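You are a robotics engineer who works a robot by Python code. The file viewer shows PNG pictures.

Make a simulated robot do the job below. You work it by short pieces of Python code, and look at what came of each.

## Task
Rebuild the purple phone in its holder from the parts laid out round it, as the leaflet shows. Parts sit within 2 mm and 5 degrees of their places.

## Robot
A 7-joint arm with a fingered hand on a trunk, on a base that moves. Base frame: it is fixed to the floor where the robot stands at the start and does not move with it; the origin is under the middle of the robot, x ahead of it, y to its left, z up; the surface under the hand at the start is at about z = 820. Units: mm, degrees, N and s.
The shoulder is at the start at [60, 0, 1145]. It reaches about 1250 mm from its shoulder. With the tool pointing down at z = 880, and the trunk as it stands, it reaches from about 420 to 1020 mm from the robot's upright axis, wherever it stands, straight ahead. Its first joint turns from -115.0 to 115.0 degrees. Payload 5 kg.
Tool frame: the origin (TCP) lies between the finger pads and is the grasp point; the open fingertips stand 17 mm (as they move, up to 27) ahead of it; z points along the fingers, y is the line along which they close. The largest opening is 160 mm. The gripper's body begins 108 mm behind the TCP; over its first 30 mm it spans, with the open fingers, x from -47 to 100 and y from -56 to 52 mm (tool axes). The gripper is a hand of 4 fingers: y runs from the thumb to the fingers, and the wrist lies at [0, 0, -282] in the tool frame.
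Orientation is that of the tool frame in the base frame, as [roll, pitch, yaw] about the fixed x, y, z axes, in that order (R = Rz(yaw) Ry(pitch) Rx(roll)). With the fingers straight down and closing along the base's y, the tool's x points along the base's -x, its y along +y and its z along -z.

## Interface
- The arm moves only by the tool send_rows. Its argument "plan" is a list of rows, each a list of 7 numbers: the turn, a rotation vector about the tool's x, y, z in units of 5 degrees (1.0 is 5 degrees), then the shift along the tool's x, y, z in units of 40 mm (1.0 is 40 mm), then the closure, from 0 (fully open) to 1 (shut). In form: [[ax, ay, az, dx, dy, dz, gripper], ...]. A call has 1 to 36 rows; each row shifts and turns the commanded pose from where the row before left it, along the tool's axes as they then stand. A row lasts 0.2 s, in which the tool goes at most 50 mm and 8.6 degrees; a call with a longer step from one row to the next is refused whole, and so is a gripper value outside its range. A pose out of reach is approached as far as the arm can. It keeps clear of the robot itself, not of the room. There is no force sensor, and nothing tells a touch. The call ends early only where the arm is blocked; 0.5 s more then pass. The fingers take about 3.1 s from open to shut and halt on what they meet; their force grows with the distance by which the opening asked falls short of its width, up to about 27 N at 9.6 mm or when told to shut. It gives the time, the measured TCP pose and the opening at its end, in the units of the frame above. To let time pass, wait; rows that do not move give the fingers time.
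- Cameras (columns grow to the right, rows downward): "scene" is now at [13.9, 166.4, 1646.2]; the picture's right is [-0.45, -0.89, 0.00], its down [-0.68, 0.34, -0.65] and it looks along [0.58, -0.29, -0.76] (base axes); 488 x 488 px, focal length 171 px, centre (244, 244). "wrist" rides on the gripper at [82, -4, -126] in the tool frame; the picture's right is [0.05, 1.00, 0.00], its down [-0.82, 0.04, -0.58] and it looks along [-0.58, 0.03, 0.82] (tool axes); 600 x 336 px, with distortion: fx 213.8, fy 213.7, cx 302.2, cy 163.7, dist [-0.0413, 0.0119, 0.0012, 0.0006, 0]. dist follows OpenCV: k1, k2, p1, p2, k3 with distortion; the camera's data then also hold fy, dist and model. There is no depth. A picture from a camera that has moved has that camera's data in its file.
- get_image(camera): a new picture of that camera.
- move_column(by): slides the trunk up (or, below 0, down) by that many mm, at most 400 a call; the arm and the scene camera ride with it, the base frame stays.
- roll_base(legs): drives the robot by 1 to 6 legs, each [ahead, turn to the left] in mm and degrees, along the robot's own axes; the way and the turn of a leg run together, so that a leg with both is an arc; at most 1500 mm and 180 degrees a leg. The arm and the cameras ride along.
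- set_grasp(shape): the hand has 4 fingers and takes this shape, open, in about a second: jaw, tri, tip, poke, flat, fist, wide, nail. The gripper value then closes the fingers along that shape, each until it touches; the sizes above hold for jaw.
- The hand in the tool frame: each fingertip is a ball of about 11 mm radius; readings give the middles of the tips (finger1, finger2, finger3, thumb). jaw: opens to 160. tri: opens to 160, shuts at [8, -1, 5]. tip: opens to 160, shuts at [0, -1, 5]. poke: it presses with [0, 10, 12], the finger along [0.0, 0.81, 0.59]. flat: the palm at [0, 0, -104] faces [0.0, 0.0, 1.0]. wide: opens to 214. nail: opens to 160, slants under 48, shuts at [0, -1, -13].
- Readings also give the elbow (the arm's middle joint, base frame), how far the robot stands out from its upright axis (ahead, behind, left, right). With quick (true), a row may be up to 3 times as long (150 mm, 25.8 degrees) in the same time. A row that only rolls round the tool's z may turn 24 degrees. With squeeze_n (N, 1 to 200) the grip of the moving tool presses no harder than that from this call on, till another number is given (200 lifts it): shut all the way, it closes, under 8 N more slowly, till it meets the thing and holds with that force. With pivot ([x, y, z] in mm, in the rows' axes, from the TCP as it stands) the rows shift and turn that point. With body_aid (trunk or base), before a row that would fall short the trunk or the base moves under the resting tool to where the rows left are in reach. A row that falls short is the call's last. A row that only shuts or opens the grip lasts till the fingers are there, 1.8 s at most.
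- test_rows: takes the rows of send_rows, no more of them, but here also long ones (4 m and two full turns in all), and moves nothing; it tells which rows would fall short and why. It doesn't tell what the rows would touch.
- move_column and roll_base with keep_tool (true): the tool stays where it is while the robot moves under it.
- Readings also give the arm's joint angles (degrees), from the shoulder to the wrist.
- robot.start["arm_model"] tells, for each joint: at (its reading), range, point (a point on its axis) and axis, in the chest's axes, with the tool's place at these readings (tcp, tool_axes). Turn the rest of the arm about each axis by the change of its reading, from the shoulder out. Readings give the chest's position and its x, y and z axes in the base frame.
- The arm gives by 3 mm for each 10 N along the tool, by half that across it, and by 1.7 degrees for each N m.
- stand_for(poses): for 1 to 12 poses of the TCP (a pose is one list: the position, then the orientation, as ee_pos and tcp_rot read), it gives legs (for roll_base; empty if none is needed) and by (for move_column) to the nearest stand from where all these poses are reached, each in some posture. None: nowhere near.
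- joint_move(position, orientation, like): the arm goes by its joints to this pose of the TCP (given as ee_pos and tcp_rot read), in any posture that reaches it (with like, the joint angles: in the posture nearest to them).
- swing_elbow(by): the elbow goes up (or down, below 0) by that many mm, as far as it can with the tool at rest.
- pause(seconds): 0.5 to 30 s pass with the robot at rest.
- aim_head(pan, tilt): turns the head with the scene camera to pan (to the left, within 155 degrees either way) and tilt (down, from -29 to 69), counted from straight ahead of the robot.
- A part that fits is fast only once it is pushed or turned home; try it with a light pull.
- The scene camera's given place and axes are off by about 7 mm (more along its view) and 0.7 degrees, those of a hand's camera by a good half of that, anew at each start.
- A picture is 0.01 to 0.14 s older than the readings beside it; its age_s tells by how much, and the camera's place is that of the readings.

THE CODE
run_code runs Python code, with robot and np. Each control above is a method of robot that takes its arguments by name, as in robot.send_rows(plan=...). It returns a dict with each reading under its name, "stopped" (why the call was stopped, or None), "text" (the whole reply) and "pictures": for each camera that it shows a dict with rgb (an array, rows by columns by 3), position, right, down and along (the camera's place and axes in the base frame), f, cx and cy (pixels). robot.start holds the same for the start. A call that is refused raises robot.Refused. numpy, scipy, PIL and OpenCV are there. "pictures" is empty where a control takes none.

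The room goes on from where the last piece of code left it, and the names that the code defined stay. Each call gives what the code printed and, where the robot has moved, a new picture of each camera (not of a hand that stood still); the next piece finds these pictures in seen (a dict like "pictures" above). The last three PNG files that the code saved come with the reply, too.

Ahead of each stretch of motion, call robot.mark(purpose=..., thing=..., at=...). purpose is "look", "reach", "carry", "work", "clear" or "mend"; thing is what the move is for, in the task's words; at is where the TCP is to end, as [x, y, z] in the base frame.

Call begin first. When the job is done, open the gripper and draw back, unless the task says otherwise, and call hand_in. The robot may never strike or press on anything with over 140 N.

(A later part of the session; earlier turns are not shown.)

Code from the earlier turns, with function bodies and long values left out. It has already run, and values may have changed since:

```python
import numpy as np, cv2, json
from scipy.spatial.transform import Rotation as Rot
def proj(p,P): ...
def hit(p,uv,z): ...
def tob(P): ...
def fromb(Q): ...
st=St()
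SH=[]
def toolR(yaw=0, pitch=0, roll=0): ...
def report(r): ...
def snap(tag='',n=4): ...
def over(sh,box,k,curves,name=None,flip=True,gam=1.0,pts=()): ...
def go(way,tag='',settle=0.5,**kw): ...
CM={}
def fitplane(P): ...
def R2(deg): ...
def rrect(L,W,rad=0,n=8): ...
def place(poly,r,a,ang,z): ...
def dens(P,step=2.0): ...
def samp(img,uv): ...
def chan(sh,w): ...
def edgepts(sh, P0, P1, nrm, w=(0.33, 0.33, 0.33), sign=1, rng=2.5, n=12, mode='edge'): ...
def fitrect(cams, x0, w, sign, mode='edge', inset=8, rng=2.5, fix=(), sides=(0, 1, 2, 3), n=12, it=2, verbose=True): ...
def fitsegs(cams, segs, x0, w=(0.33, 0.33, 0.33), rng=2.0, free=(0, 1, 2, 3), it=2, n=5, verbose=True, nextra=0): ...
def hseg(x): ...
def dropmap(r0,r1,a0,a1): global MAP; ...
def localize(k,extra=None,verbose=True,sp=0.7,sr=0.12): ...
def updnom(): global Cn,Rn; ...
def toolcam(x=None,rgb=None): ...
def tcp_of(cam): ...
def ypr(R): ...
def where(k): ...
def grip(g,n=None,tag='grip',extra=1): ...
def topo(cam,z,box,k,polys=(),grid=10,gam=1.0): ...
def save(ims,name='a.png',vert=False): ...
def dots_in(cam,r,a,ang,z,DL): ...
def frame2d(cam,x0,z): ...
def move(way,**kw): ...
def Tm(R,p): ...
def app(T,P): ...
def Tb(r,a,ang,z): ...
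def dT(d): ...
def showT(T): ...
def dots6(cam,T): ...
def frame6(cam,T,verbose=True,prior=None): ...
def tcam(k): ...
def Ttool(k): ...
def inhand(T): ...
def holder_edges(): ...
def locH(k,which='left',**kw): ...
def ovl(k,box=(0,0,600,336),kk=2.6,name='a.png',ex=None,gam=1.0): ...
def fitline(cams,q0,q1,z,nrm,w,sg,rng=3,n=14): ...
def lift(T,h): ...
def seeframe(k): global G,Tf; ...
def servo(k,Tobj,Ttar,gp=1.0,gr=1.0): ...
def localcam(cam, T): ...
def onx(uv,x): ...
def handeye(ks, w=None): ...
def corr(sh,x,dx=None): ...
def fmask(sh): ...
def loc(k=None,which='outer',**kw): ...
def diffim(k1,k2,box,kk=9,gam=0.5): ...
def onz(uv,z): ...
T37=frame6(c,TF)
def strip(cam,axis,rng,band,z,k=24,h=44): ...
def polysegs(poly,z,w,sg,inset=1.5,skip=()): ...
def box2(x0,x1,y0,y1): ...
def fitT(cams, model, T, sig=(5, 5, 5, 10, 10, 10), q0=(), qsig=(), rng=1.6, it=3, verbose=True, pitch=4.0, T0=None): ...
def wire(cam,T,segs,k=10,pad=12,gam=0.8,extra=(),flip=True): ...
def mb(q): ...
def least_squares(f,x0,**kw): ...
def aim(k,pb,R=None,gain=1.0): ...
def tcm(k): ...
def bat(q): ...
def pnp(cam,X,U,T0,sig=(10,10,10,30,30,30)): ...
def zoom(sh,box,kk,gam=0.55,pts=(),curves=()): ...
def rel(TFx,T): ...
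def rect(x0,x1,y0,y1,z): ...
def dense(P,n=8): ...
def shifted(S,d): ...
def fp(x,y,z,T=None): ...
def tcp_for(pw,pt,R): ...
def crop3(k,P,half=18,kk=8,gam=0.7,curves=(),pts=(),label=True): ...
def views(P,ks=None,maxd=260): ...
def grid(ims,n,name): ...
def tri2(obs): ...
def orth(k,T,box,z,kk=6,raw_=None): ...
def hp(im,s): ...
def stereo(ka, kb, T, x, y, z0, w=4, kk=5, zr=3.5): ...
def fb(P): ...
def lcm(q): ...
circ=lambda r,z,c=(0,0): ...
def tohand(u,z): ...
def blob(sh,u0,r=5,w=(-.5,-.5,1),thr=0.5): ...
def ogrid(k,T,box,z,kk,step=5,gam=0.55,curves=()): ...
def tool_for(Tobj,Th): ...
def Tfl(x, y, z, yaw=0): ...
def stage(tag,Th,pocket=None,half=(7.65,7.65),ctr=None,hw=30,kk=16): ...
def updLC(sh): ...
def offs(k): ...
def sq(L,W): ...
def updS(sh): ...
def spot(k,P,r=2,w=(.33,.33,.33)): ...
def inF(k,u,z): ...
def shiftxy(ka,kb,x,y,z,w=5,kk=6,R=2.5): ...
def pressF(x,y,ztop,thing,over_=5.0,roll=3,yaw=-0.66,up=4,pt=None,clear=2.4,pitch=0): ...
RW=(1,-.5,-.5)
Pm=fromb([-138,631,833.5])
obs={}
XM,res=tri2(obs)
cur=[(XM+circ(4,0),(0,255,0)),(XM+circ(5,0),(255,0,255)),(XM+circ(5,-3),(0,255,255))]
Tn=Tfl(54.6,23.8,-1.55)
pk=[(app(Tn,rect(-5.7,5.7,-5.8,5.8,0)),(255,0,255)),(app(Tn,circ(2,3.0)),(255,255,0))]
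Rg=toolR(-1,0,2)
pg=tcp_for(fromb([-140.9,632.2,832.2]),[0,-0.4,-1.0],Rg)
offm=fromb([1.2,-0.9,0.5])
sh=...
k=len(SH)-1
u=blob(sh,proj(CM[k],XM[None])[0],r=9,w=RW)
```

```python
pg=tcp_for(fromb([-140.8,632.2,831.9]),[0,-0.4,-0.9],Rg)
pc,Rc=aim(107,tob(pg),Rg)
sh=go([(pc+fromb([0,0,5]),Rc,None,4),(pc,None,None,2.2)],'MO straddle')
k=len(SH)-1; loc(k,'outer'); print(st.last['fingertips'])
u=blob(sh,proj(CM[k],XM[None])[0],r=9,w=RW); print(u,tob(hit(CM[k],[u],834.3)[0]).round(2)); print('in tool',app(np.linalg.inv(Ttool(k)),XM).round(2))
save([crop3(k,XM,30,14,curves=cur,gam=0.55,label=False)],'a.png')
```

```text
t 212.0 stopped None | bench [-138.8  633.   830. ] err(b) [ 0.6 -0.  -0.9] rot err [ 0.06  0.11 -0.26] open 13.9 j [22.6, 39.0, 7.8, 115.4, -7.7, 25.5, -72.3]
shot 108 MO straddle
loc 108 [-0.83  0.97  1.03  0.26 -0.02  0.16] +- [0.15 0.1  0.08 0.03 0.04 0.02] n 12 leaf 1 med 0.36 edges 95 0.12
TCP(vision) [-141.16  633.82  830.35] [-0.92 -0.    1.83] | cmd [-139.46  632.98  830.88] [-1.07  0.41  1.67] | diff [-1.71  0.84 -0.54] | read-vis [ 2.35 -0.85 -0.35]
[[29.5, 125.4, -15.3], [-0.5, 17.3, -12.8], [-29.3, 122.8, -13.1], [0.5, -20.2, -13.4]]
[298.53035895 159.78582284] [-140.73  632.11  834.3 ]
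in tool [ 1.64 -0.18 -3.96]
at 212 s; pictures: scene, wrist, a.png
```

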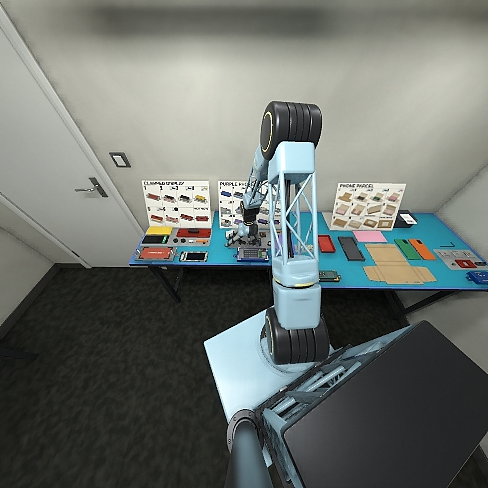

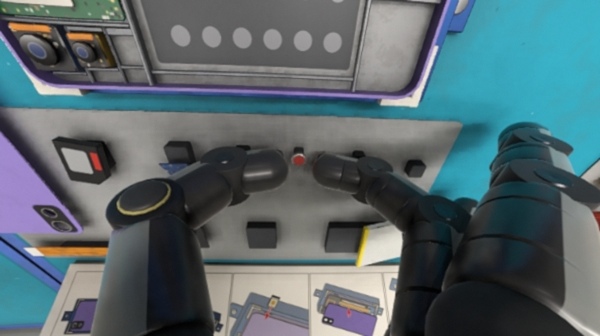

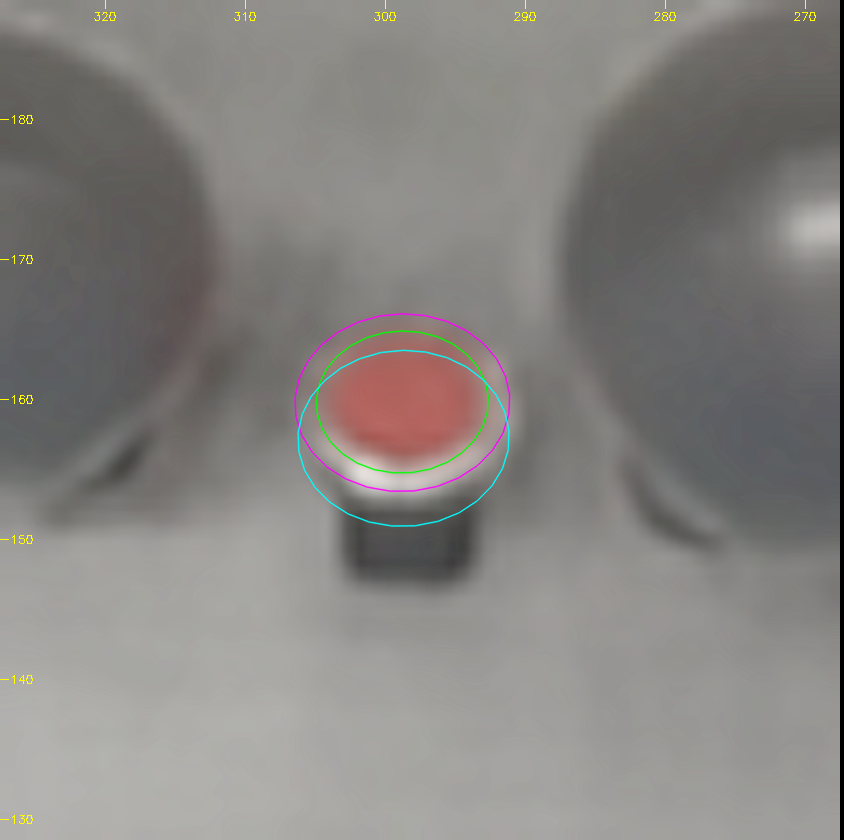

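```python
p=st.p+fromb([0,-1.7,0.5])
sh=go([(p,None,None,2)],'MO centre')
k=len(SH)-1; loc(k,'outer'); q=app(np.linalg.inv(Ttool(k)),XM); print('in tool',q.round(2))
if abs(q[0])<0.9 and -4.1<q[2]<-2.7:
    sh=grip(1.0,2.5,'grip MO',1)
    r=robot.pause(seconds=0.6); st.last=r; report(r); print(r['fingertips'])
    sh=snap('g'); k=len(SH)-1; loc(k,'outer'); print('in tool',app(np.linalg.inv(Ttool(k)),XM).round(2))
save([over(sh,(272,136,328,186),16,[],gam=0.55)],'a.png')
```

```text
t 213.2 stopped None | bench [-139.8  630.1  830. ] err(b) [-0.4 -1.2 -1.4] rot err [ 0.06  0.11 -0.26] open 13.9 j [22.6, 38.8, 7.8, 115.7, -7.7, 25.4, -72.2]
shot 109 MO centre
loc 109 [-0.78  1.44 -0.03  0.18 -0.04  0.1 ] +- [0.18 0.1  0.09 0.03 0.05 0.02] n 7 leaf 2 med 0.48 edges 94 0.1
TCP(vision) [-141.41  631.49  831.2 ] [-0.97  0.09  1.72] | cmd [-139.46  631.28  831.38] [-1.07  0.41  1.67] | diff [-1.95  0.21 -0.19] | read-vis [ 1.56 -1.38 -1.2 ]
in tool [-0.7  -0.42 -3.12]
t 214.3 stopped None | bench [-139.8  630.1  830. ] err(b) [-0.4 -1.2 -1.4] rot err [ 0.06  0.11 -0.26] open 2.8 j [22.6, 38.8, 7.8, 115.7, -7.7, 25.4, -72.2]
tips [[30.3, 120.6, -10.6], [0.0, 10.9, -12.7], [-30.0, 120.4, -10.1], [0.2, -15.1, -14.3]]
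shot 110 grip MO
t 214.9 stopped None | bench [-139.8  630.1  830. ] err(b) [-0.4 -1.2 -1.4] rot err [ 0.06  0.11 -0.26] open 0.8 j [22.6, 38.8, 7.8, 115.7, -7.7, 25.4, -72.2]
[[29.8, 114.2, -6.9], [-0.3, 11.1, -11.3], [-29.9, 117.1, -8.3], [0.4, -13.7, -13.5]]
loc 111 [-1.04  1.53 -0.12  0.21  0.02  0.11] +- [0.16 0.1  0.08 0.03 0.04 0.02] n 10 leaf 1 med 0.26 edges 93 0.11
TCP(vision) [-141.29  631.44  831.27] [-0.94  0.05  1.77] | cmd [-139.46  631.28  831.38] [-1.07  0.41  1.67] | diff [-1.83  0.17 -0.11] | read-vis [ 1.44 -1.34 -1.27]
in tool [-0.74 -0.3  -3.04]
at 215 s; pictures: scene, wrist, a.png
```

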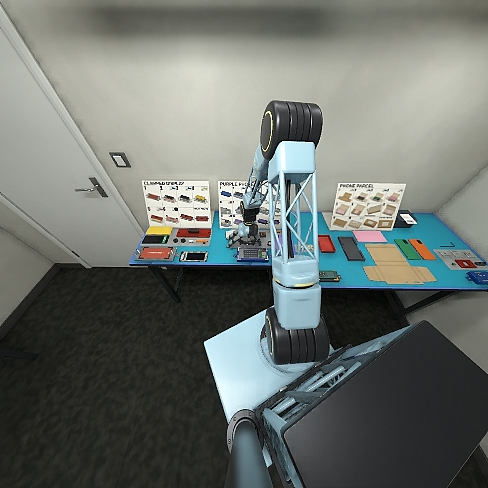

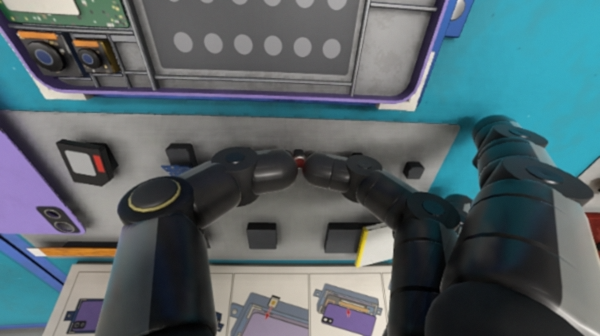

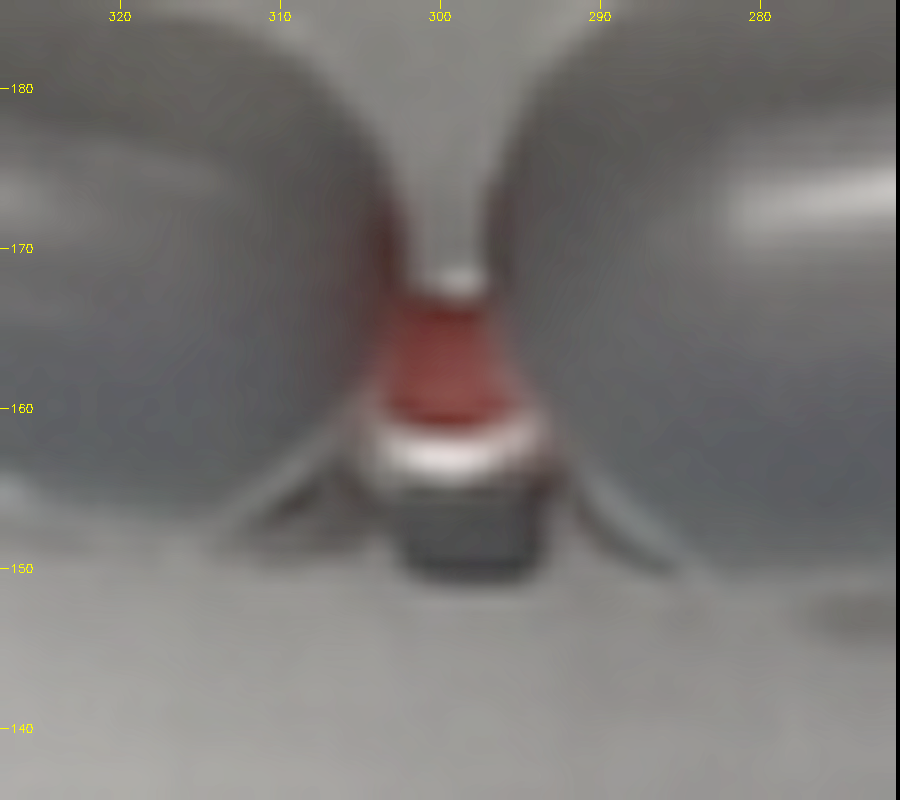

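```python
robot.mark(purpose='carry',thing='red coin motor',at=[float(x) for x in fp(41.4,23.7,1)])
sh=go([(st.p+fromb([0,0,5]),None,None,2.5),(st.p+fromb([0,0,14]),None,None,5)],'lift MO',settle=0)
print(st.last['fingertips'],st.last['opening'])
save([over(SH[111],(284,142,316,178),16,[],gam=0.55),over(sh,(284,142,316,178),16,[],gam=0.55)],'a.png')
```

```text
t 216.0 stopped None | bench [-137.5  629.6  844.7] err(b) [ 2.  -1.7 -0.7] rot err [ 0.06  0.11 -0.26] open 0.8 j [23.1, 37.3, 8.2, 116.0, -7.6, 26.6, -72.5]
shot 112 lift MO
[[29.4, 112.9, -6.0], [-0.3, 11.1, -11.3], [-29.9, 113.1, -6.0], [0.4, -13.7, -13.5]] 0.8
at 216 s; pictures: scene, wrist, a.png
```

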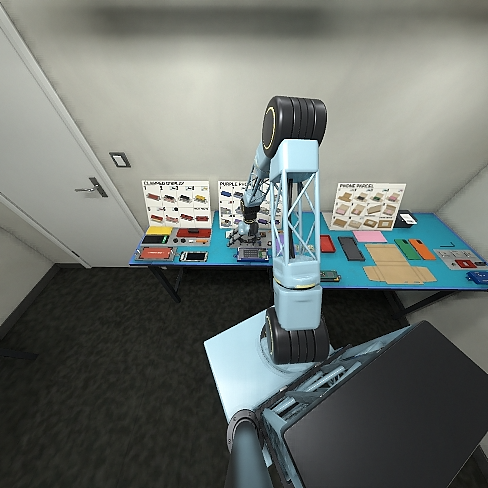

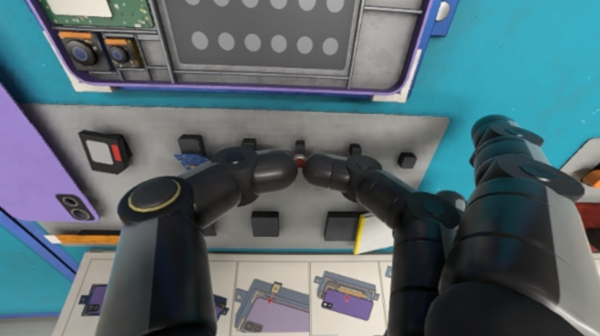

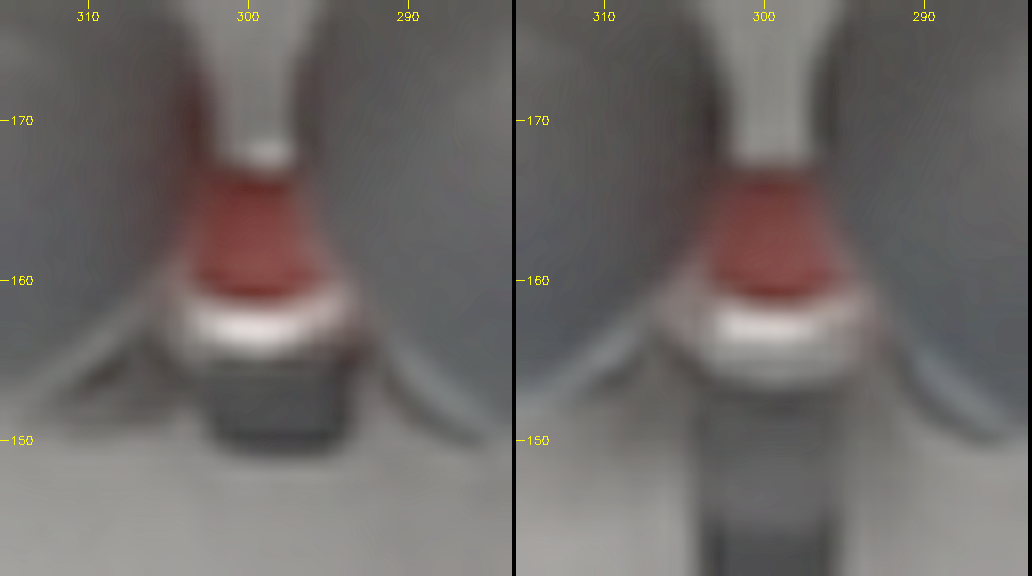

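```python
p0M=tohand((299.6,162.8),-3.05); print(p0M)
ThM=np.linalg.inv(Ttool(111))@Tb(0,0,-0.94,834.3); ThM[:3,3]=p0M
def track(ref,sh,box,R=3,w=(.33,.33,.33)):
    x0,y0,x1,y1=box; f=lambda im:cv2.resize(im.astype(np.float32),None,fx=8,fy=8,interpolation=cv2.INTER_CUBIC)
    A=f(ref['rgb'][y0:y1,x0:x1]); Bm=f(sh['rgb'][y0-R:y1+R,x0-R:x1+R]); m=cv2.matchTemplate(Bm,A,cv2.TM_CCOEFF_NORMED); j=np.unravel_index(m.argmax(),m.shape)
    return np.array([j[1]/8-R,j[0]/8-R]),float(m.max())
def updM(sh):
    d,s=track(SH[112],sh,(295,156,305,166)); ThM[:3,3]=tohand(np.array([299.6,162.8])+d,-3.05); print('track',d,round(s,2),ThM[:3,3].round(2))
Tt=tool_for(Tfl(41.5,23.7,4.3+7),ThM); Rt=Tt[:3,:3]; print(tob(Tt[:3,3]))
offc=fromb([1.6,-0.3,0.0])
sh=go([(fromb([-132,624,872]),Rt,None,12),(fromb([-88,584,876]),None,None,22),(Tt[:3,3]+offc+fromb([-3,2,6]),None,None,14),(Tt[:3,3]+offc,None,None,4)],'MO hover2')
updM(sh); k=stage('',ThM,(35.7,47,18.2,29.2,-5.35),half=(4.6,4.6))
```

```text
[-1.29436473  0.49433688 -3.05      ]
[-67.80154184 566.34972658 864.36676342]
t 219.0 stopped None | bench [-65.6 563.1 861.9] err(b) [ 0.6 -3.  -2.5] rot err [0.07 0.15 0.2 ] open 0.9 j [31.3, 31.0, 9.4, 126.3, -8.0, 23.3, -78.6]
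shot 113 MO hover2
track [-0.125  0.125] 0.97 [-1.4   0.42 -3.05]
loc 113 [ 0.12 -0.75  0.55  0.11 -0.19  0.08] +- [0.15 0.16 0.08 0.04 0.04 0.02] n 20 leaf 7 med 0.08 edges 168 0.05
TCP(vision) [-66.75 565.74 864.  ] [-0.93 -0.17  1.58] | cmd [-66.2  566.05 864.37] [-0.7   0.05  1.77] | diff [-0.55 -0.31 -0.37] | read-vis [ 1.11 -2.67 -2.1 ]
[[29.4, 112.9, -6.0], [-0.3, 11.1, -11.3], [-29.9, 113.1, -6.0], [0.4, -13.7, -13.5]] 0.9
in frame: [42.63 23.22 10.93] ang [-0.22 -0.3  -0.33]
tcp [42.97 21.81  7.87]
at 219 s; pictures: scene, wrist, a.png
```

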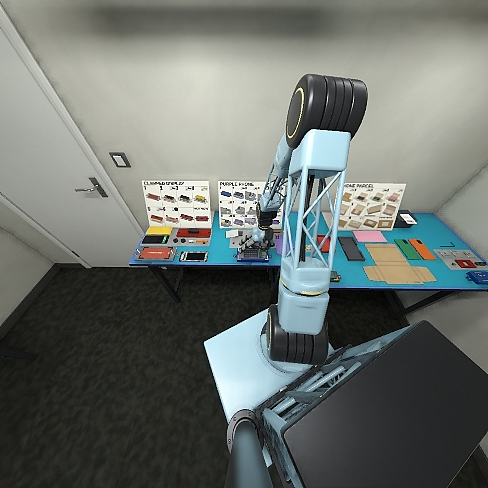

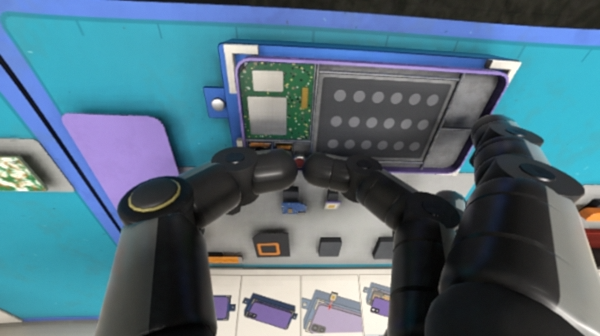

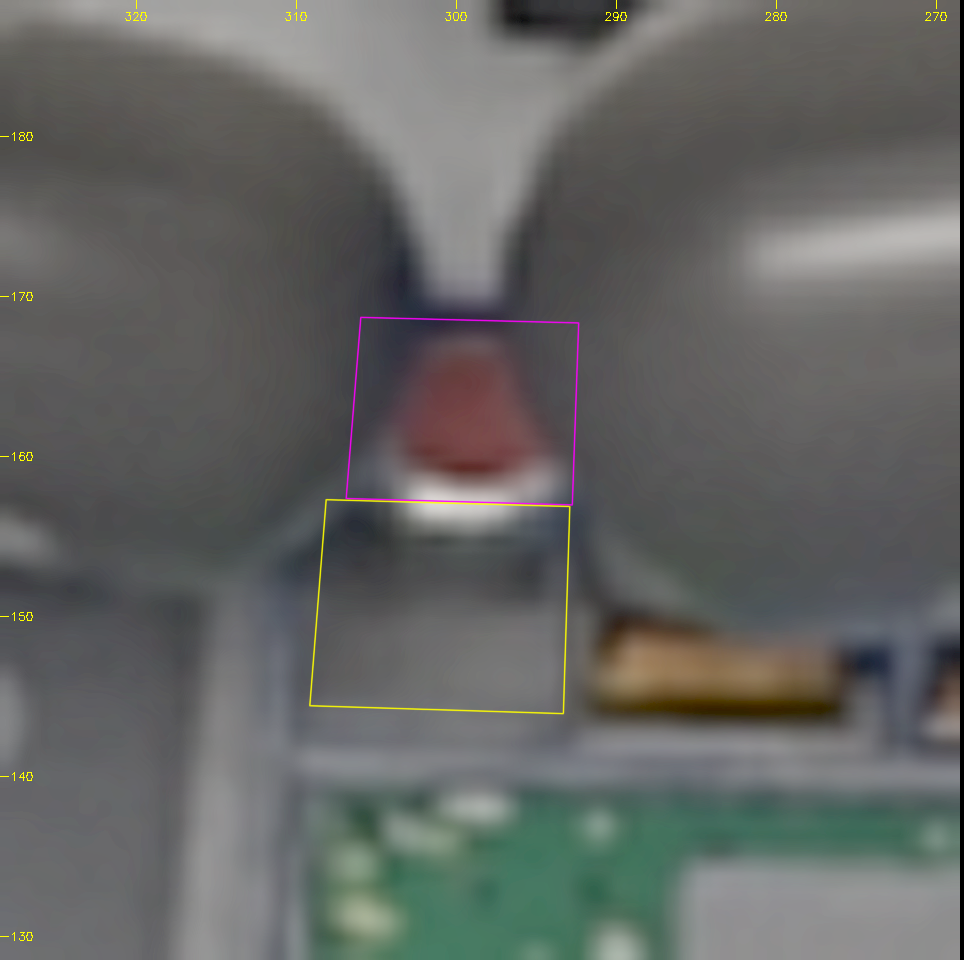

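```python
sh=go([(st.p+fromb([-1.1,0.4,-6.6]),None,None,3)],'MO low')
updM(sh); k=stage('',ThM,(35.7,47,18.2,29.2,-5.35),half=(4.6,4.6))
```

```text
t 220.3 stopped None | bench [-66.9 565.1 858. ] err(b) [ 0.4 -1.3  0.2] rot err [0.07 0.15 0.2 ] open 0.9 j [30.9, 31.7, 9.2, 126.2, -8.1, 22.7, -78.2]
shot 114 MO low
track [-0.125  0.125] 0.97 [-1.4   0.42 -3.05]
loc 114 [-0.57  0.23  1.02  0.03 -0.16  0.02] +- [0.15 0.16 0.08 0.04 0.04 0.02] n 20 leaf 7 med 0.12 edges 162 0.06
TCP(vision) [-68.84 566.08 858.38] [-0.93 -0.23  1.55] | cmd [-67.3  566.45 857.77] [-0.7   0.05  1.77] | diff [-1.54 -0.37  0.62] | read-vis [ 1.95 -0.95 -0.38]
[[29.4, 112.9, -6.0], [-0.3, 11.1, -11.3], [-29.9, 113.1, -6.0], [0.4, -13.7, -13.5]] 0.9
in frame: [40.55 23.53  5.3 ] ang [-0.22 -0.34 -0.39]
tcp [40.88 22.11  2.25]
at 220 s; pictures: scene, wrist, a.png
```

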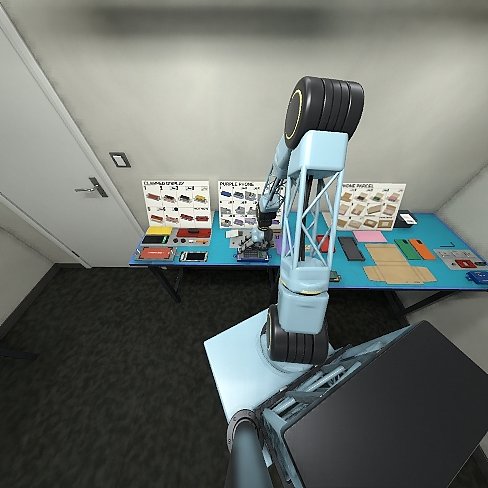

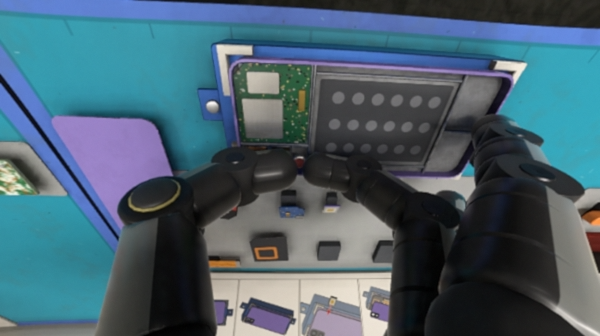

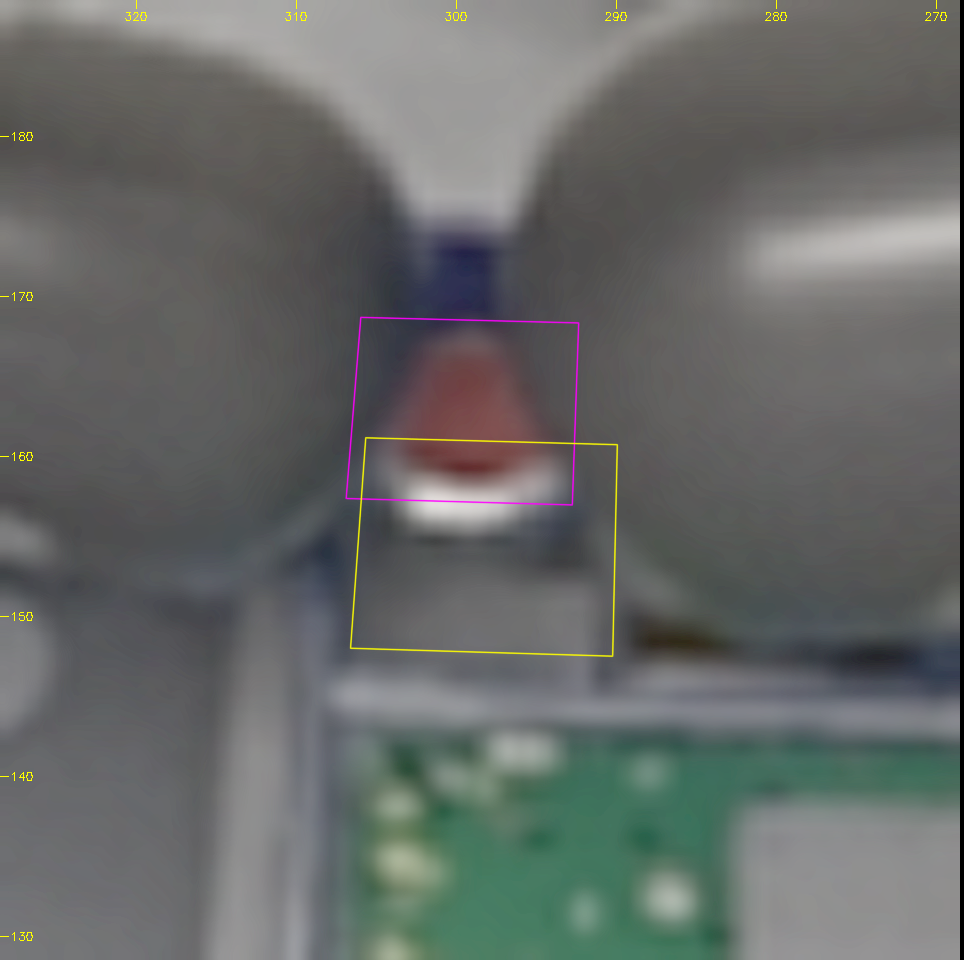

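```python
sh=go([(st.p+fromb([0.4,0.1,-1.1]),None,None,3)],'MO low2')
updM(sh); k=stage('',ThM,(35.7,47,18.2,29.2,-5.35),half=(4.6,4.6))
q=(np.linalg.inv(T37)@Ttool(k)@ThM)[:3,3]
if abs(q[0]-41.1)<0.7 and abs(q[1]-23.7)<0.65:
    sh=grip(0.92,None,'rel MO',1)
    r=robot.pause(seconds=0.5); st.last=r; sh=snap('rel'); k=len(SH)-1; loc(k,'outer'); print(r['fingertips'],r['opening'])
    Tn=Tfl(41.35,23.7,-3.0)
    pk=[(app(Tn,circ(4.6,0)),(255,255,0))]
    save([crop3(k,fp(42,22,-2),25,11,curves=pk,gam=0.55,label=False),crop3(k,fp(42,22,-2),25,11,gam=0.55,label=False)],'a.png')
```

```text
t 221.1 stopped None | bench [-67.  564.4 855.4] err(b) [-0.1 -2.1 -1.3] rot err [0.07 0.15 0.2 ] open 0.8 j [30.8, 31.8, 9.1, 126.2, -8.2, 22.6, -78.2]
shot 115 MO low2
track [0.   0.25] 0.97 [-1.5   0.5  -3.05]
loc 115 [ 0.62 -0.96  0.11  0.12 -0.06  0.06] +- [0.14 0.16 0.07 0.03 0.04 0.02] n 20 leaf 7 med 0.11 edges 160 0.05
TCP(vision) [-68.76 566.11 857.34] [-0.93 -0.19  1.63] | cmd [-66.9  566.55 856.67] [-0.7   0.05  1.77] | diff [-1.86 -0.44  0.67] | read-vis [ 1.78 -1.7  -1.94]
[[29.4, 112.9, -6.0], [-0.3, 11.1, -11.3], [-29.9, 113.1, -6.0], [0.4, -13.7, -13.5]] 0.8
in frame: [40.55 23.66  4.26] ang [-0.22 -0.25 -0.35]
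tcp [40.96 22.14  1.21]
t 222.6 stopped None | bench [-67.  564.4 855.3] err(b) [-0.1 -2.1 -1.4] rot err [0.07 0.15 0.2 ] open 12.7 j [30.9, 31.8, 9.2, 126.2, -8.1, 22.5, -78.2]
tips [[29.5, 124.3, -14.0], [-0.4, 16.2, -11.8], [-29.7, 124.0, -13.7], [-0.1, -18.9, -14.0]]
shot 116 rel MO
loc 117 [ 0.59 -0.91  0.13  0.12 -0.06  0.07] +- [0.13 0.15 0.07 0.03 0.04 0.02] n 24 leaf 7 med 0.12 edges 165 0.04
TCP(vision) [-68.78 566.17 857.24] [-0.93 -0.19  1.65] | cmd [-66.9  566.55 856.67] [-0.7   0.05  1.77] | diff [-1.88 -0.38  0.58] | read-vis [ 1.8  -1.75 -1.94]
[[29.6, 123.8, -15.2], [-0.4, 16.2, -11.8], [-29.7, 124.9, -14.5], [-0.1, -18.9, -14.0]] 12.8
at 223 s; pictures: scene, wrist, a.png
```

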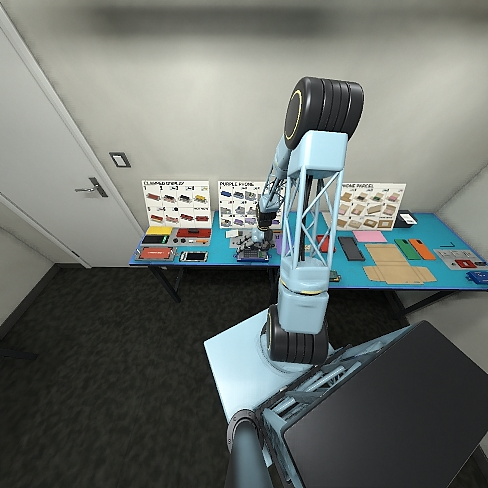

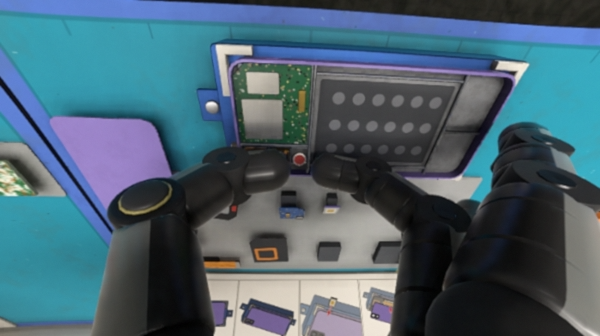

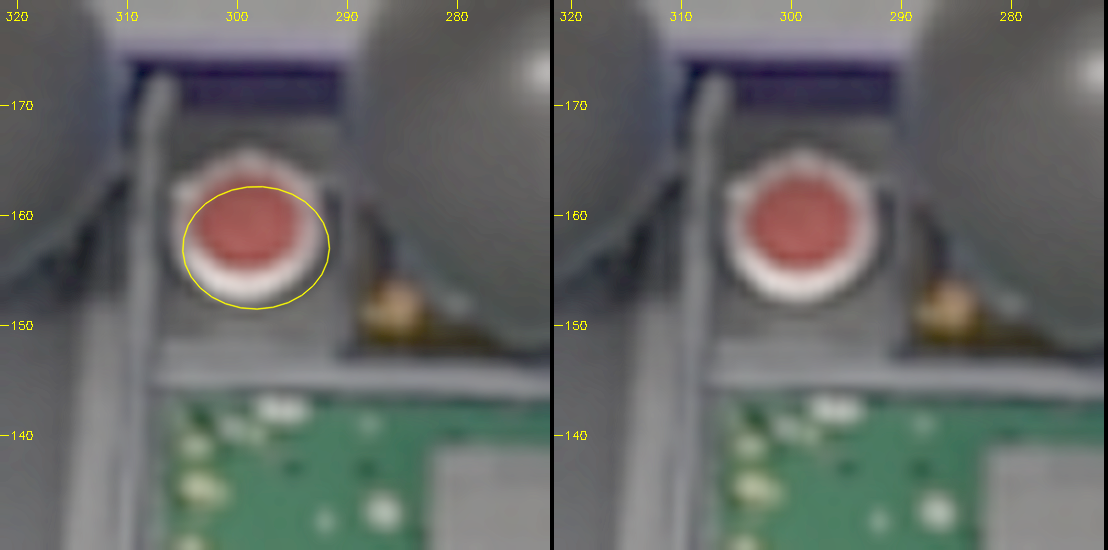

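```python
def disc(k,u0,r=9):
    im=SH[k]['rgb'].astype(float)@np.array(RW); x0,y0=int(u0[0]),int(u0[1]); P=cv2.resize(im[y0-r:y0+r+1,x0-r:x0+r+1],None,fx=8,fy=8,interpolation=cv2.INTER_CUBIC)
    m=P>0.5*np.percentile(P,97); yy,xx=np.nonzero(m); xx=(xx+.5)/8-.5+x0-r; yy=(yy+.5)/8-.5+y0-r; Cv=np.cov(xx,yy)
    return np.array([xx.mean(),yy.mean()]),2*np.sqrt(np.diag(Cv))*2
for kk,u0 in ((107,(297,155)),(108,(298,160)),(117,(299,159))):
    u,d=disc(kk,u0); print(kk,u.round(2),d.round(2),(d[1]/d[0]).round(3))
print(inF(117,u,-2.95),inF(117,u,-2.2))
k=117; Rp=toolR(-0.7,0,0.8); pt=[0,33.3,-1.2]; off=offs(k)
pa=tcp_for(fp(40.8,25.3,3.0),pt,Rp)+off; pb=tcp_for(fp(40.8,25.3,-3.0),pt,Rp)+off; pc=tcp_for(fp(41.0,23.0,-3.8),pt,Rp)+off
robot.mark(purpose='work',thing='red coin motor',at=[float(v) for v in pc])
sh=go([(st.p+fromb([0,0,4]),None,None,4),(pa+fromb([0,0,2]),Rp,0.70,6),(pa,None,None,3)],'MO finger',settle=0.5)
k=len(SH)-1; loc(k,'outer'); print('tips in frame',app(np.linalg.inv(T37)@Ttool(k),np.array(st.last['fingertips'],float)).round(1).tolist())
save([crop3(k,fp(45,22,-2),35,11,gam=0.55,label=False)],'a.png')
```

```text
107 [297.02 155.38] [10.23  8.56] 0.837
108 [298.48 159.87] [11.26  9.1 ] 0.809
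117 [298.85 159.  ] [10.19  9.27] 0.909
[40.85680798 25.24899783] [40.88849087 24.74886492]
t 225.6 stopped None | bench [-33.2 566.7 855.7] err(b) [ 0.6 -2.5 -1.2] rot err [-0.   0.2  0.1] open 48.7 j [33.4, 32.0, 8.3, 125.9, -9.4, 22.8, -80.4]
shot 118 MO finger
loc 118 [ 0.6  -0.09  0.04  0.04 -0.14  0.04] +- [0.11 0.15 0.07 0.03 0.03 0.02] n 23 leaf 7 med 0.15 edges 160 0.07
TCP(vision) [-34.65 569.29 855.85] [-0.89 -0.15  0.67] | cmd [-33.72 569.24 856.89] [-0.7 -0.   0.8] | diff [-0.93  0.05 -1.05] | read-vis [ 1.48 -2.54 -0.15]
tips in frame [[-48.7, -3.4, 16.3], [39.4, 25.7, 10.8], [-49.6, 55.9, 15.4], [111.9, 25.5, 12.4]]
at 226 s; pictures: scene, wrist, a.png
```

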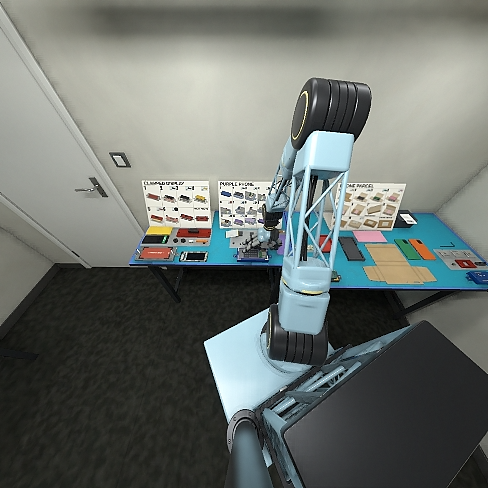

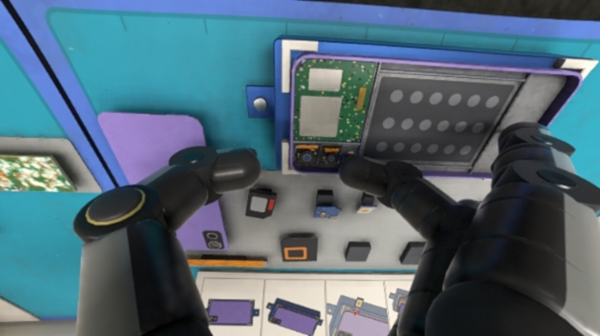

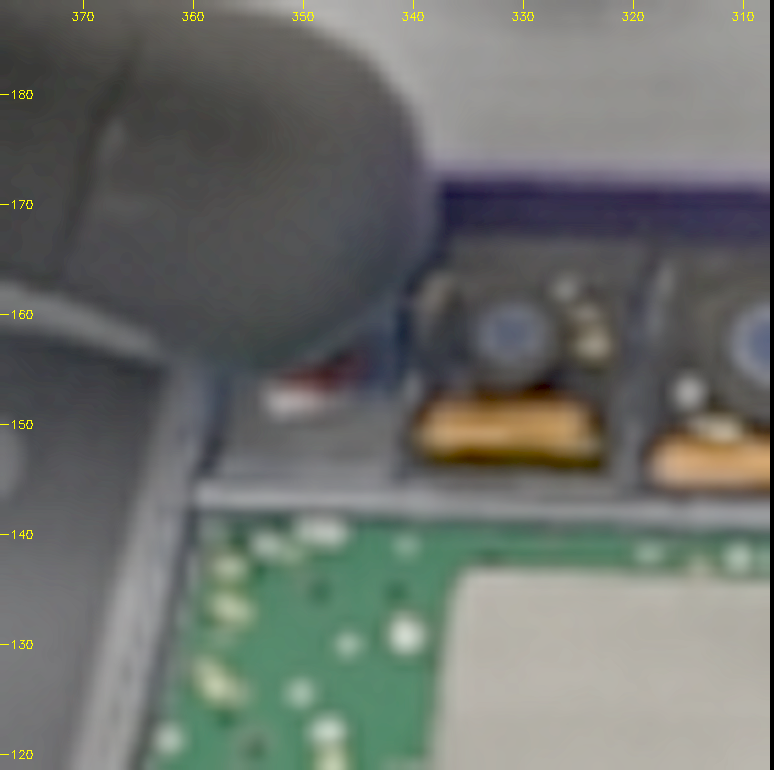

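```python
p0=st.p.copy()
sh=go([(p0+fromb([1.8,0,-0.5]),None,None,2),(p0+fromb([1.8,0,-2.8]),None,None,1.3),(p0+fromb([1.8,-2.6,-3.6]),None,None,0.9),(p0+fromb([1.8,-2.6,-7.6]),None,None,2)],'MO press',settle=0.5)
k=len(SH)-1; loc(k,'outer'); print('tips in frame',app(np.linalg.inv(T37)@Ttool(k),np.array(st.last['fingertips'],float)).round(1).tolist())
save([crop3(k,fp(45,22,-2),35,11,gam=0.55,label=False)],'a.png')
P=fromb([-63,647,832]); print(views(P,maxd=200))
grid([crop3(kk,P,45,4) for kk in (39,41,67,72,96,99,87,84,95)],3,'b.png')
```

```text
t 228.1 stopped None | bench [-31.4 565.3 850.3] err(b) [ 0.5 -1.4  1. ] rot err [-0.1  0.2  0.1] open 48.3 j [33.6, 32.5, 8.3, 126.2, -9.6, 22.0, -80.5]
shot 119 MO press
loc 119 [ 2.21  0.35  0.07  0.07 -0.16  0.05] +- [0.11 0.17 0.09 0.04 0.03 0.02] n 25 leaf 5 med 0.33 edges 161 0.08
TCP(vision) [-33.41 567.11 850.24] [-0.89 -0.12  0.71] | cmd [-31.92 566.64 849.29] [-0.7 -0.   0.8] | diff [-1.49  0.47  0.94] | read-vis [ 1.99 -1.84  0.06]
tips in frame [[-47.4, -5.6, 10.8], [42.8, 23.6, 6.4], [-48.3, 53.7, 9.9], [114.1, 23.5, 8.2]]
[(37, 191, [-87, 540, 992]), (38, 106, [-105, 642, 961]), (39, 95, [-108, 642, 948]), (40, 95, [-106, 642, 948]), (41, 112, [-108, 642, 969]), (42, 107, [-190, 643, 965]), (47, 111, [-112, 657, 966]), (48, 101, [-113, 657, 955]), (49, 100, [-113, 657, 954]), (50, 108, [-112, 658, 963]), (51, 108, [-112, 658, 963]), (52, 133, [-39, 631, 986]), (53, 119, [-43, 635, 972]), (54, 117, [-23, 635, 972]), (55, 116, [-123, 643, 971]), (56, 106, [-121, 644, 959]), (57, 106, [-121, 644, 960]), (58, 110, [-121, 644, 965]), (59, 110, [-121, 644, 965]), (60, 107, [-122, 642, 960]), (61, 107, [-122, 642, 960]), (62, 108, [-122, 643, 962]), (63, 108, [-122, 643, 962]), (64, 108, [-121, 642, 961]), (65, 109, [-115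, 657, 963]), (66, 99, [-117, 658, 952]), (67, 98, [-116, 658, 952]), (69, 99, [-114, 658, 954]), (71, 107, [-109, 659, 962]), (72, 114, [-112, 645, 970]), (96, 134, [-167, 575, 954]), (97, 125, [-168, 577, 944]), (99, 123, [-168, 577, 943])]
at 228 s; pictures: scene, wrist, a.png, b.png
```

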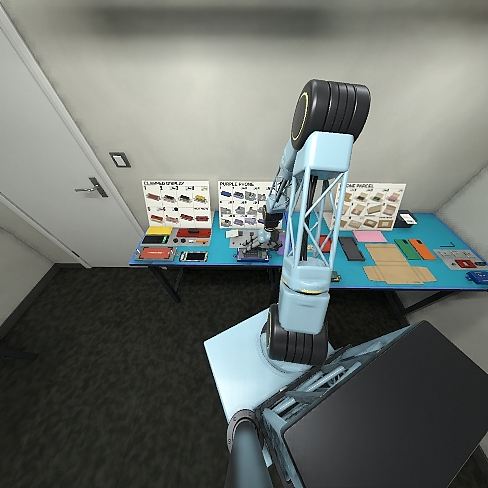

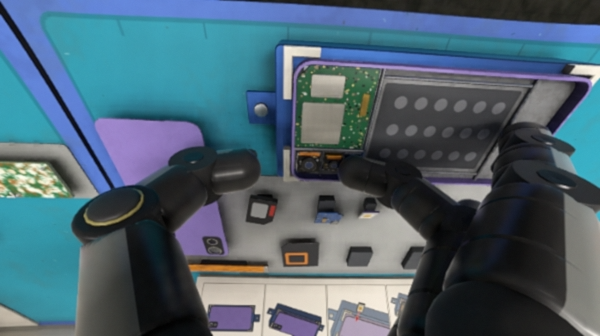

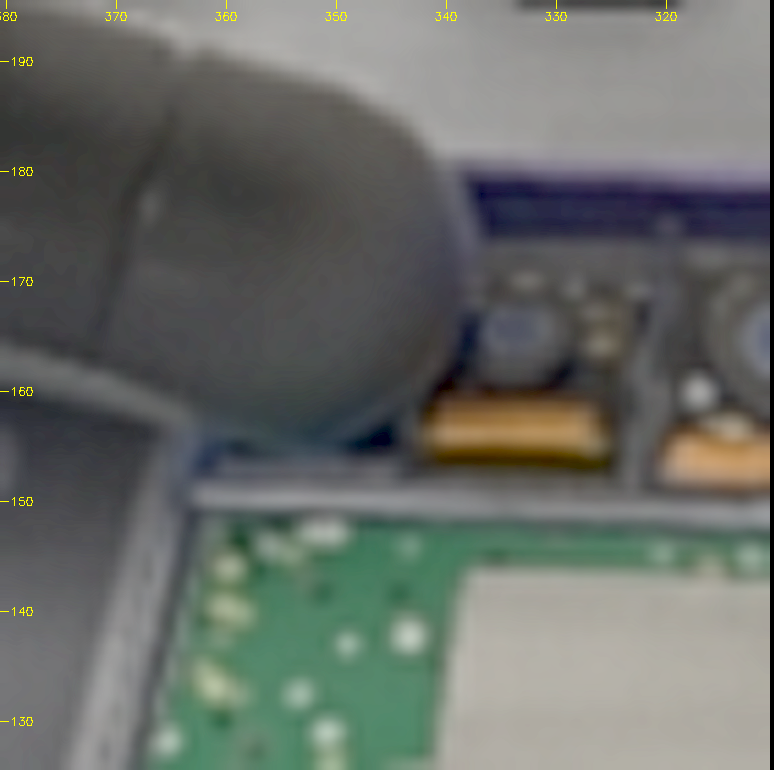

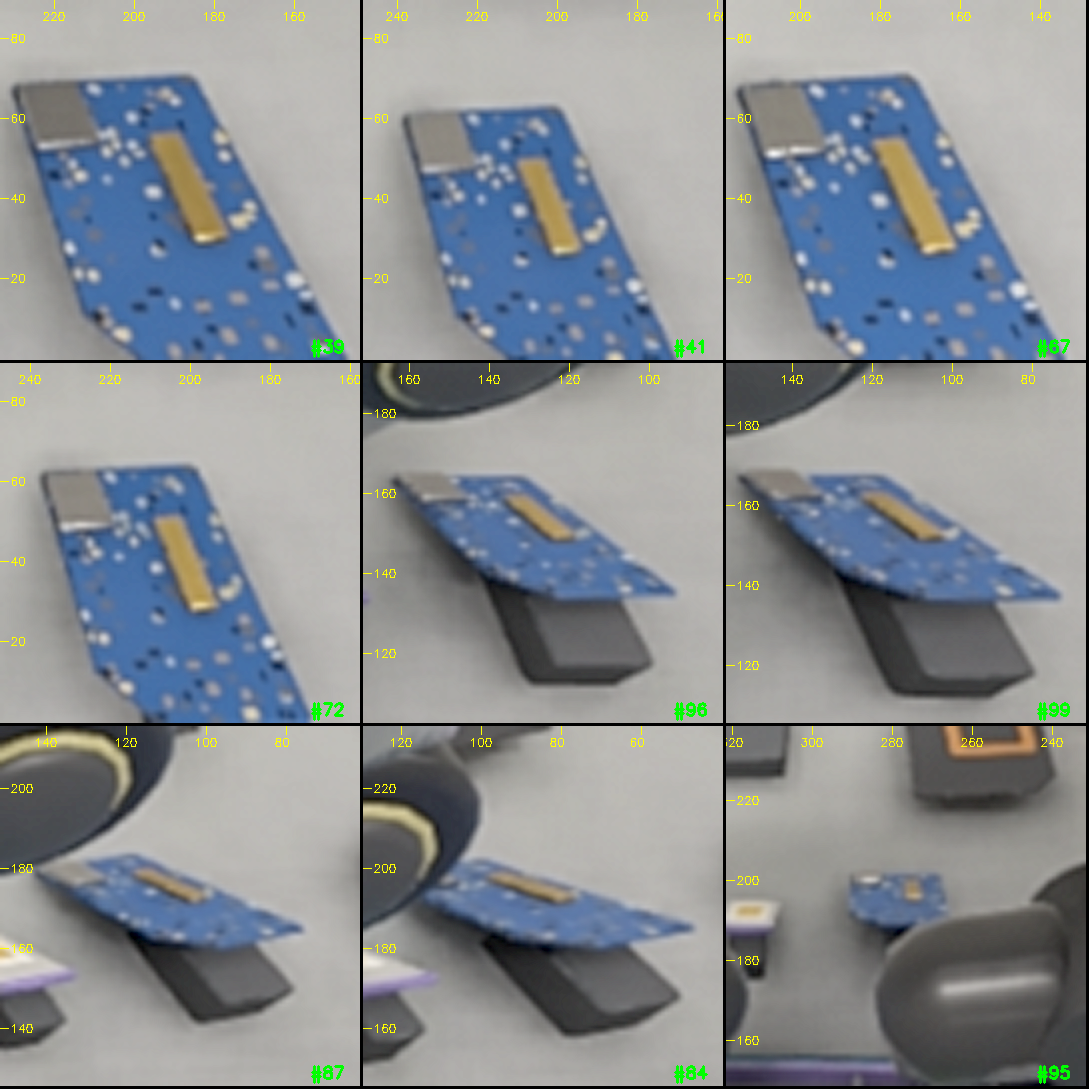

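```python
O={'FL':{39:(230.5,68),41:(238.5,60.5),67:(215.5,68),72:(237,62),96:(163.5,164),99:(153,168.5)},
'FR':{39:(185.5,71),41:(200,62.7),67:(172,71),72:(199,64),96:(131.5,164.5),99:(119.5,167.7)},
'NR':{96:(93,135),99:(72.5,137),87:(75.5,165),84:(46.5,185)},
'CL':{39:(213,10),41:(225,12),67:(195.5,7),72:(223,13),96:(140,137),99:(125,139)},
'gF':{39:(190.5,56),41:(206,50),67:(176.5,54.5),72:(205,50.8),96:(133,159),99:(119,162.5)},
'gN':{39:(181,29.5),41:(197.5,26),67:(164,27),72:(197,28),96:(122,148.5),99:(105.5,151.5)},
'sNL':{96:(127,117),99:(111,118),87:(93,146)},'sNR':{96:(99.5,118),99:(80,118),87:(78.5,149.5)}}
XB={}
for nm,o in O.items():
    XB[nm],res=tri2(o); print(nm,tob(XB[nm]).round(2),res)
grid([crop3(kk,fromb([-62,645,832]),32,7) for kk in (53,54,37,107,119,118)],3,'b.png')
```

```text
FL [-76.66 664.58 824.5 ] {39: [-0.0, 0.5], 41: [-0.2, 0.4], 67: [0.5, 0.3], 72: [0.0, -1.0], 96: [0.2, 0.3], 99: [-0.5, -0.3]}
FR [-52.64 664.98 823.41] {39: [1.0, 0.3], 41: [-0.2, 0.6], 67: [1.1, 0.8], 72: [0.3, -0.6], 96: [-0.2, -0.4], 99: [-1.9, -0.0]}
NR [-52.13 633.73 838.12] {96: [0.2, -0.1], 99: [-0.2, 0.1], 87: [-0.2, -0.1], 84: [0.3, 0.1]}
CL [-75.46 638.64 832.61] {39: [-1.6, -0.1], 41: [-1.4, -2.1], 67: [0.2, 1.9], 72: [-0.9, -2.7], 96: [1.8, 0.7], 99: [1.8, 1.3]}
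gF [-59.77 657.2  828.44] {39: [1.4, 0.4], 41: [-0.6, -0.1], 67: [1.1, 1.1], 72: [-0.5, -0.8], 96: [-0.4, -0.1], 99: [-0.7, 0.1]}
gN [-60.51 645.47 833.87] {39: [0.2, 0.3], 41: [0.1, 0.8], 67: [2.4, 1.0], 72: [-0.4, -1.1], 96: [-0.9, -0.2], 99: [-0.9, -0.0]}
sNL [-78.79 621.67 840.43] {96: [1.0, -0.0], 99: [-1.4, 0.1], 87: [0.2, -0.1]}
sNR [-53.62 626.33 829.86] {96: [0.1, -0.5], 99: [-0.2, 0.0], 87: [0.1, 0.4]}
at 228 s; pictures: b.png
```

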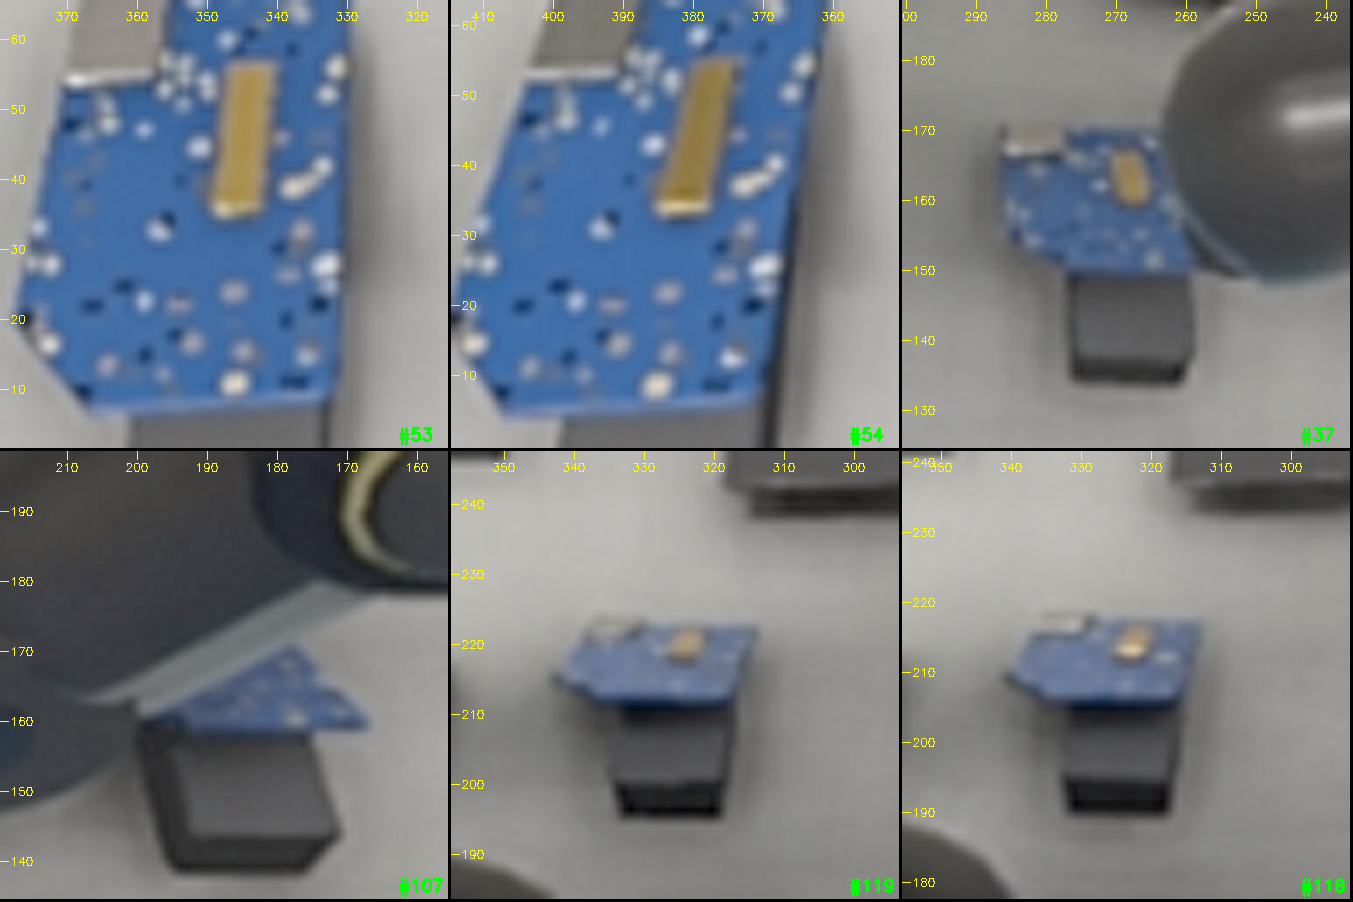

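```python
move([(st.p+fromb([0,0,-1.4]),None,None,2),(None,None,None,2),(None,None,None,2)])
BW=(-1,0,1)
def sb(q):
    L,W,c,g0,g1,g2,g3,h=q
    return polysegs([[-L/2+c,-W/2],[L/2,-W/2],[L/2,W/2],[-L/2+9,W/2],[-L/2,W/2-0.001],[-L/2,W/2-9],[-L/2,-W/2+c]],0,BW,-1,skip=(3,4),inset=1.2)+polysegs(box2(g0,g1,g2,g3),h,BW,1,inset=0.6)
T0=Tb(-64.3,649.3,1,831)@Tm(Rot.from_euler('x',-25,degrees=True).as_matrix(),[0,0,0])
TSB,qsb=fitT([CM[kk] for kk in (39,53,54,67,72,96,99,87,37,119)],sb,T0,sig=(3,3,3,5,5,5),q0=(24,34.5,5.5,2.3,6,-4.5,8.3,0.8),qsig=(1,1,2,2,2,2,2,1),rng=1.6,it=5,pitch=2.5)
print(showT(TSB)); print([tob(p).round(1).tolist() for p in app(TSB,rect(-qsb[0]/2,qsb[0]/2,-qsb[1]/2,qsb[1]/2,0))])
for kk,uu in ((119,[(334.5,200.5),(318.5,200.5)]),(118,[(332.7,195),(316.8,195)]),(37,[(276.5,137.3),(258.8,137.8)]),(107,[(192.5,143.5),(170.5,143.8)])):
    print(kk,[tob(p).round(1).tolist() for p in hit(CM[kk],uu,830.4)])
cur=[(app(TSB,np.array([s[0],s[1]])),(255,0,255)) for s in sb(qsb)]
grid([crop3(kk,TSB[:3,3],42,5,curves=cur) for kk in (53,72,99,119)],2,'b.png')
grid([ogrid(kk,T37,(-86,-46,-41,41),-5,7,gam=0.6) for kk in (37,81,106,117)],4,'a.png')
```

```text
fitT n 403 med 0.2 sd [0.02 0.05 0.04 0.17 0.17 0.14] q [24.64 35.58  7.15  2.01  6.11 -4.51  8.78  1.28] 
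pos [-64.19 648.55 830.81] yaw 0.64 tiltY -0.88 tiltX -25.36
[[-76.4, 632.3, 838.2], [-51.8, 632.6, 838.6], [-51.9, 664.8, 823.4], [-76.6, 664.5, 823.0]]
119 [[-67.5, 625.2, 830.4], [-52.9, 625.5, 830.4]]
118 [[-67.6, 625.8, 830.4], [-52.8, 626.2, 830.4]]
37 [[-68.8, 625.2, 830.4], [-53.7, 626.3, 830.4]]
107 [[-68.9, 625.7, 830.4], [-53.8, 626.1, 830.4]]
at 229 s; pictures: scene, wrist, b.png, a.png
```

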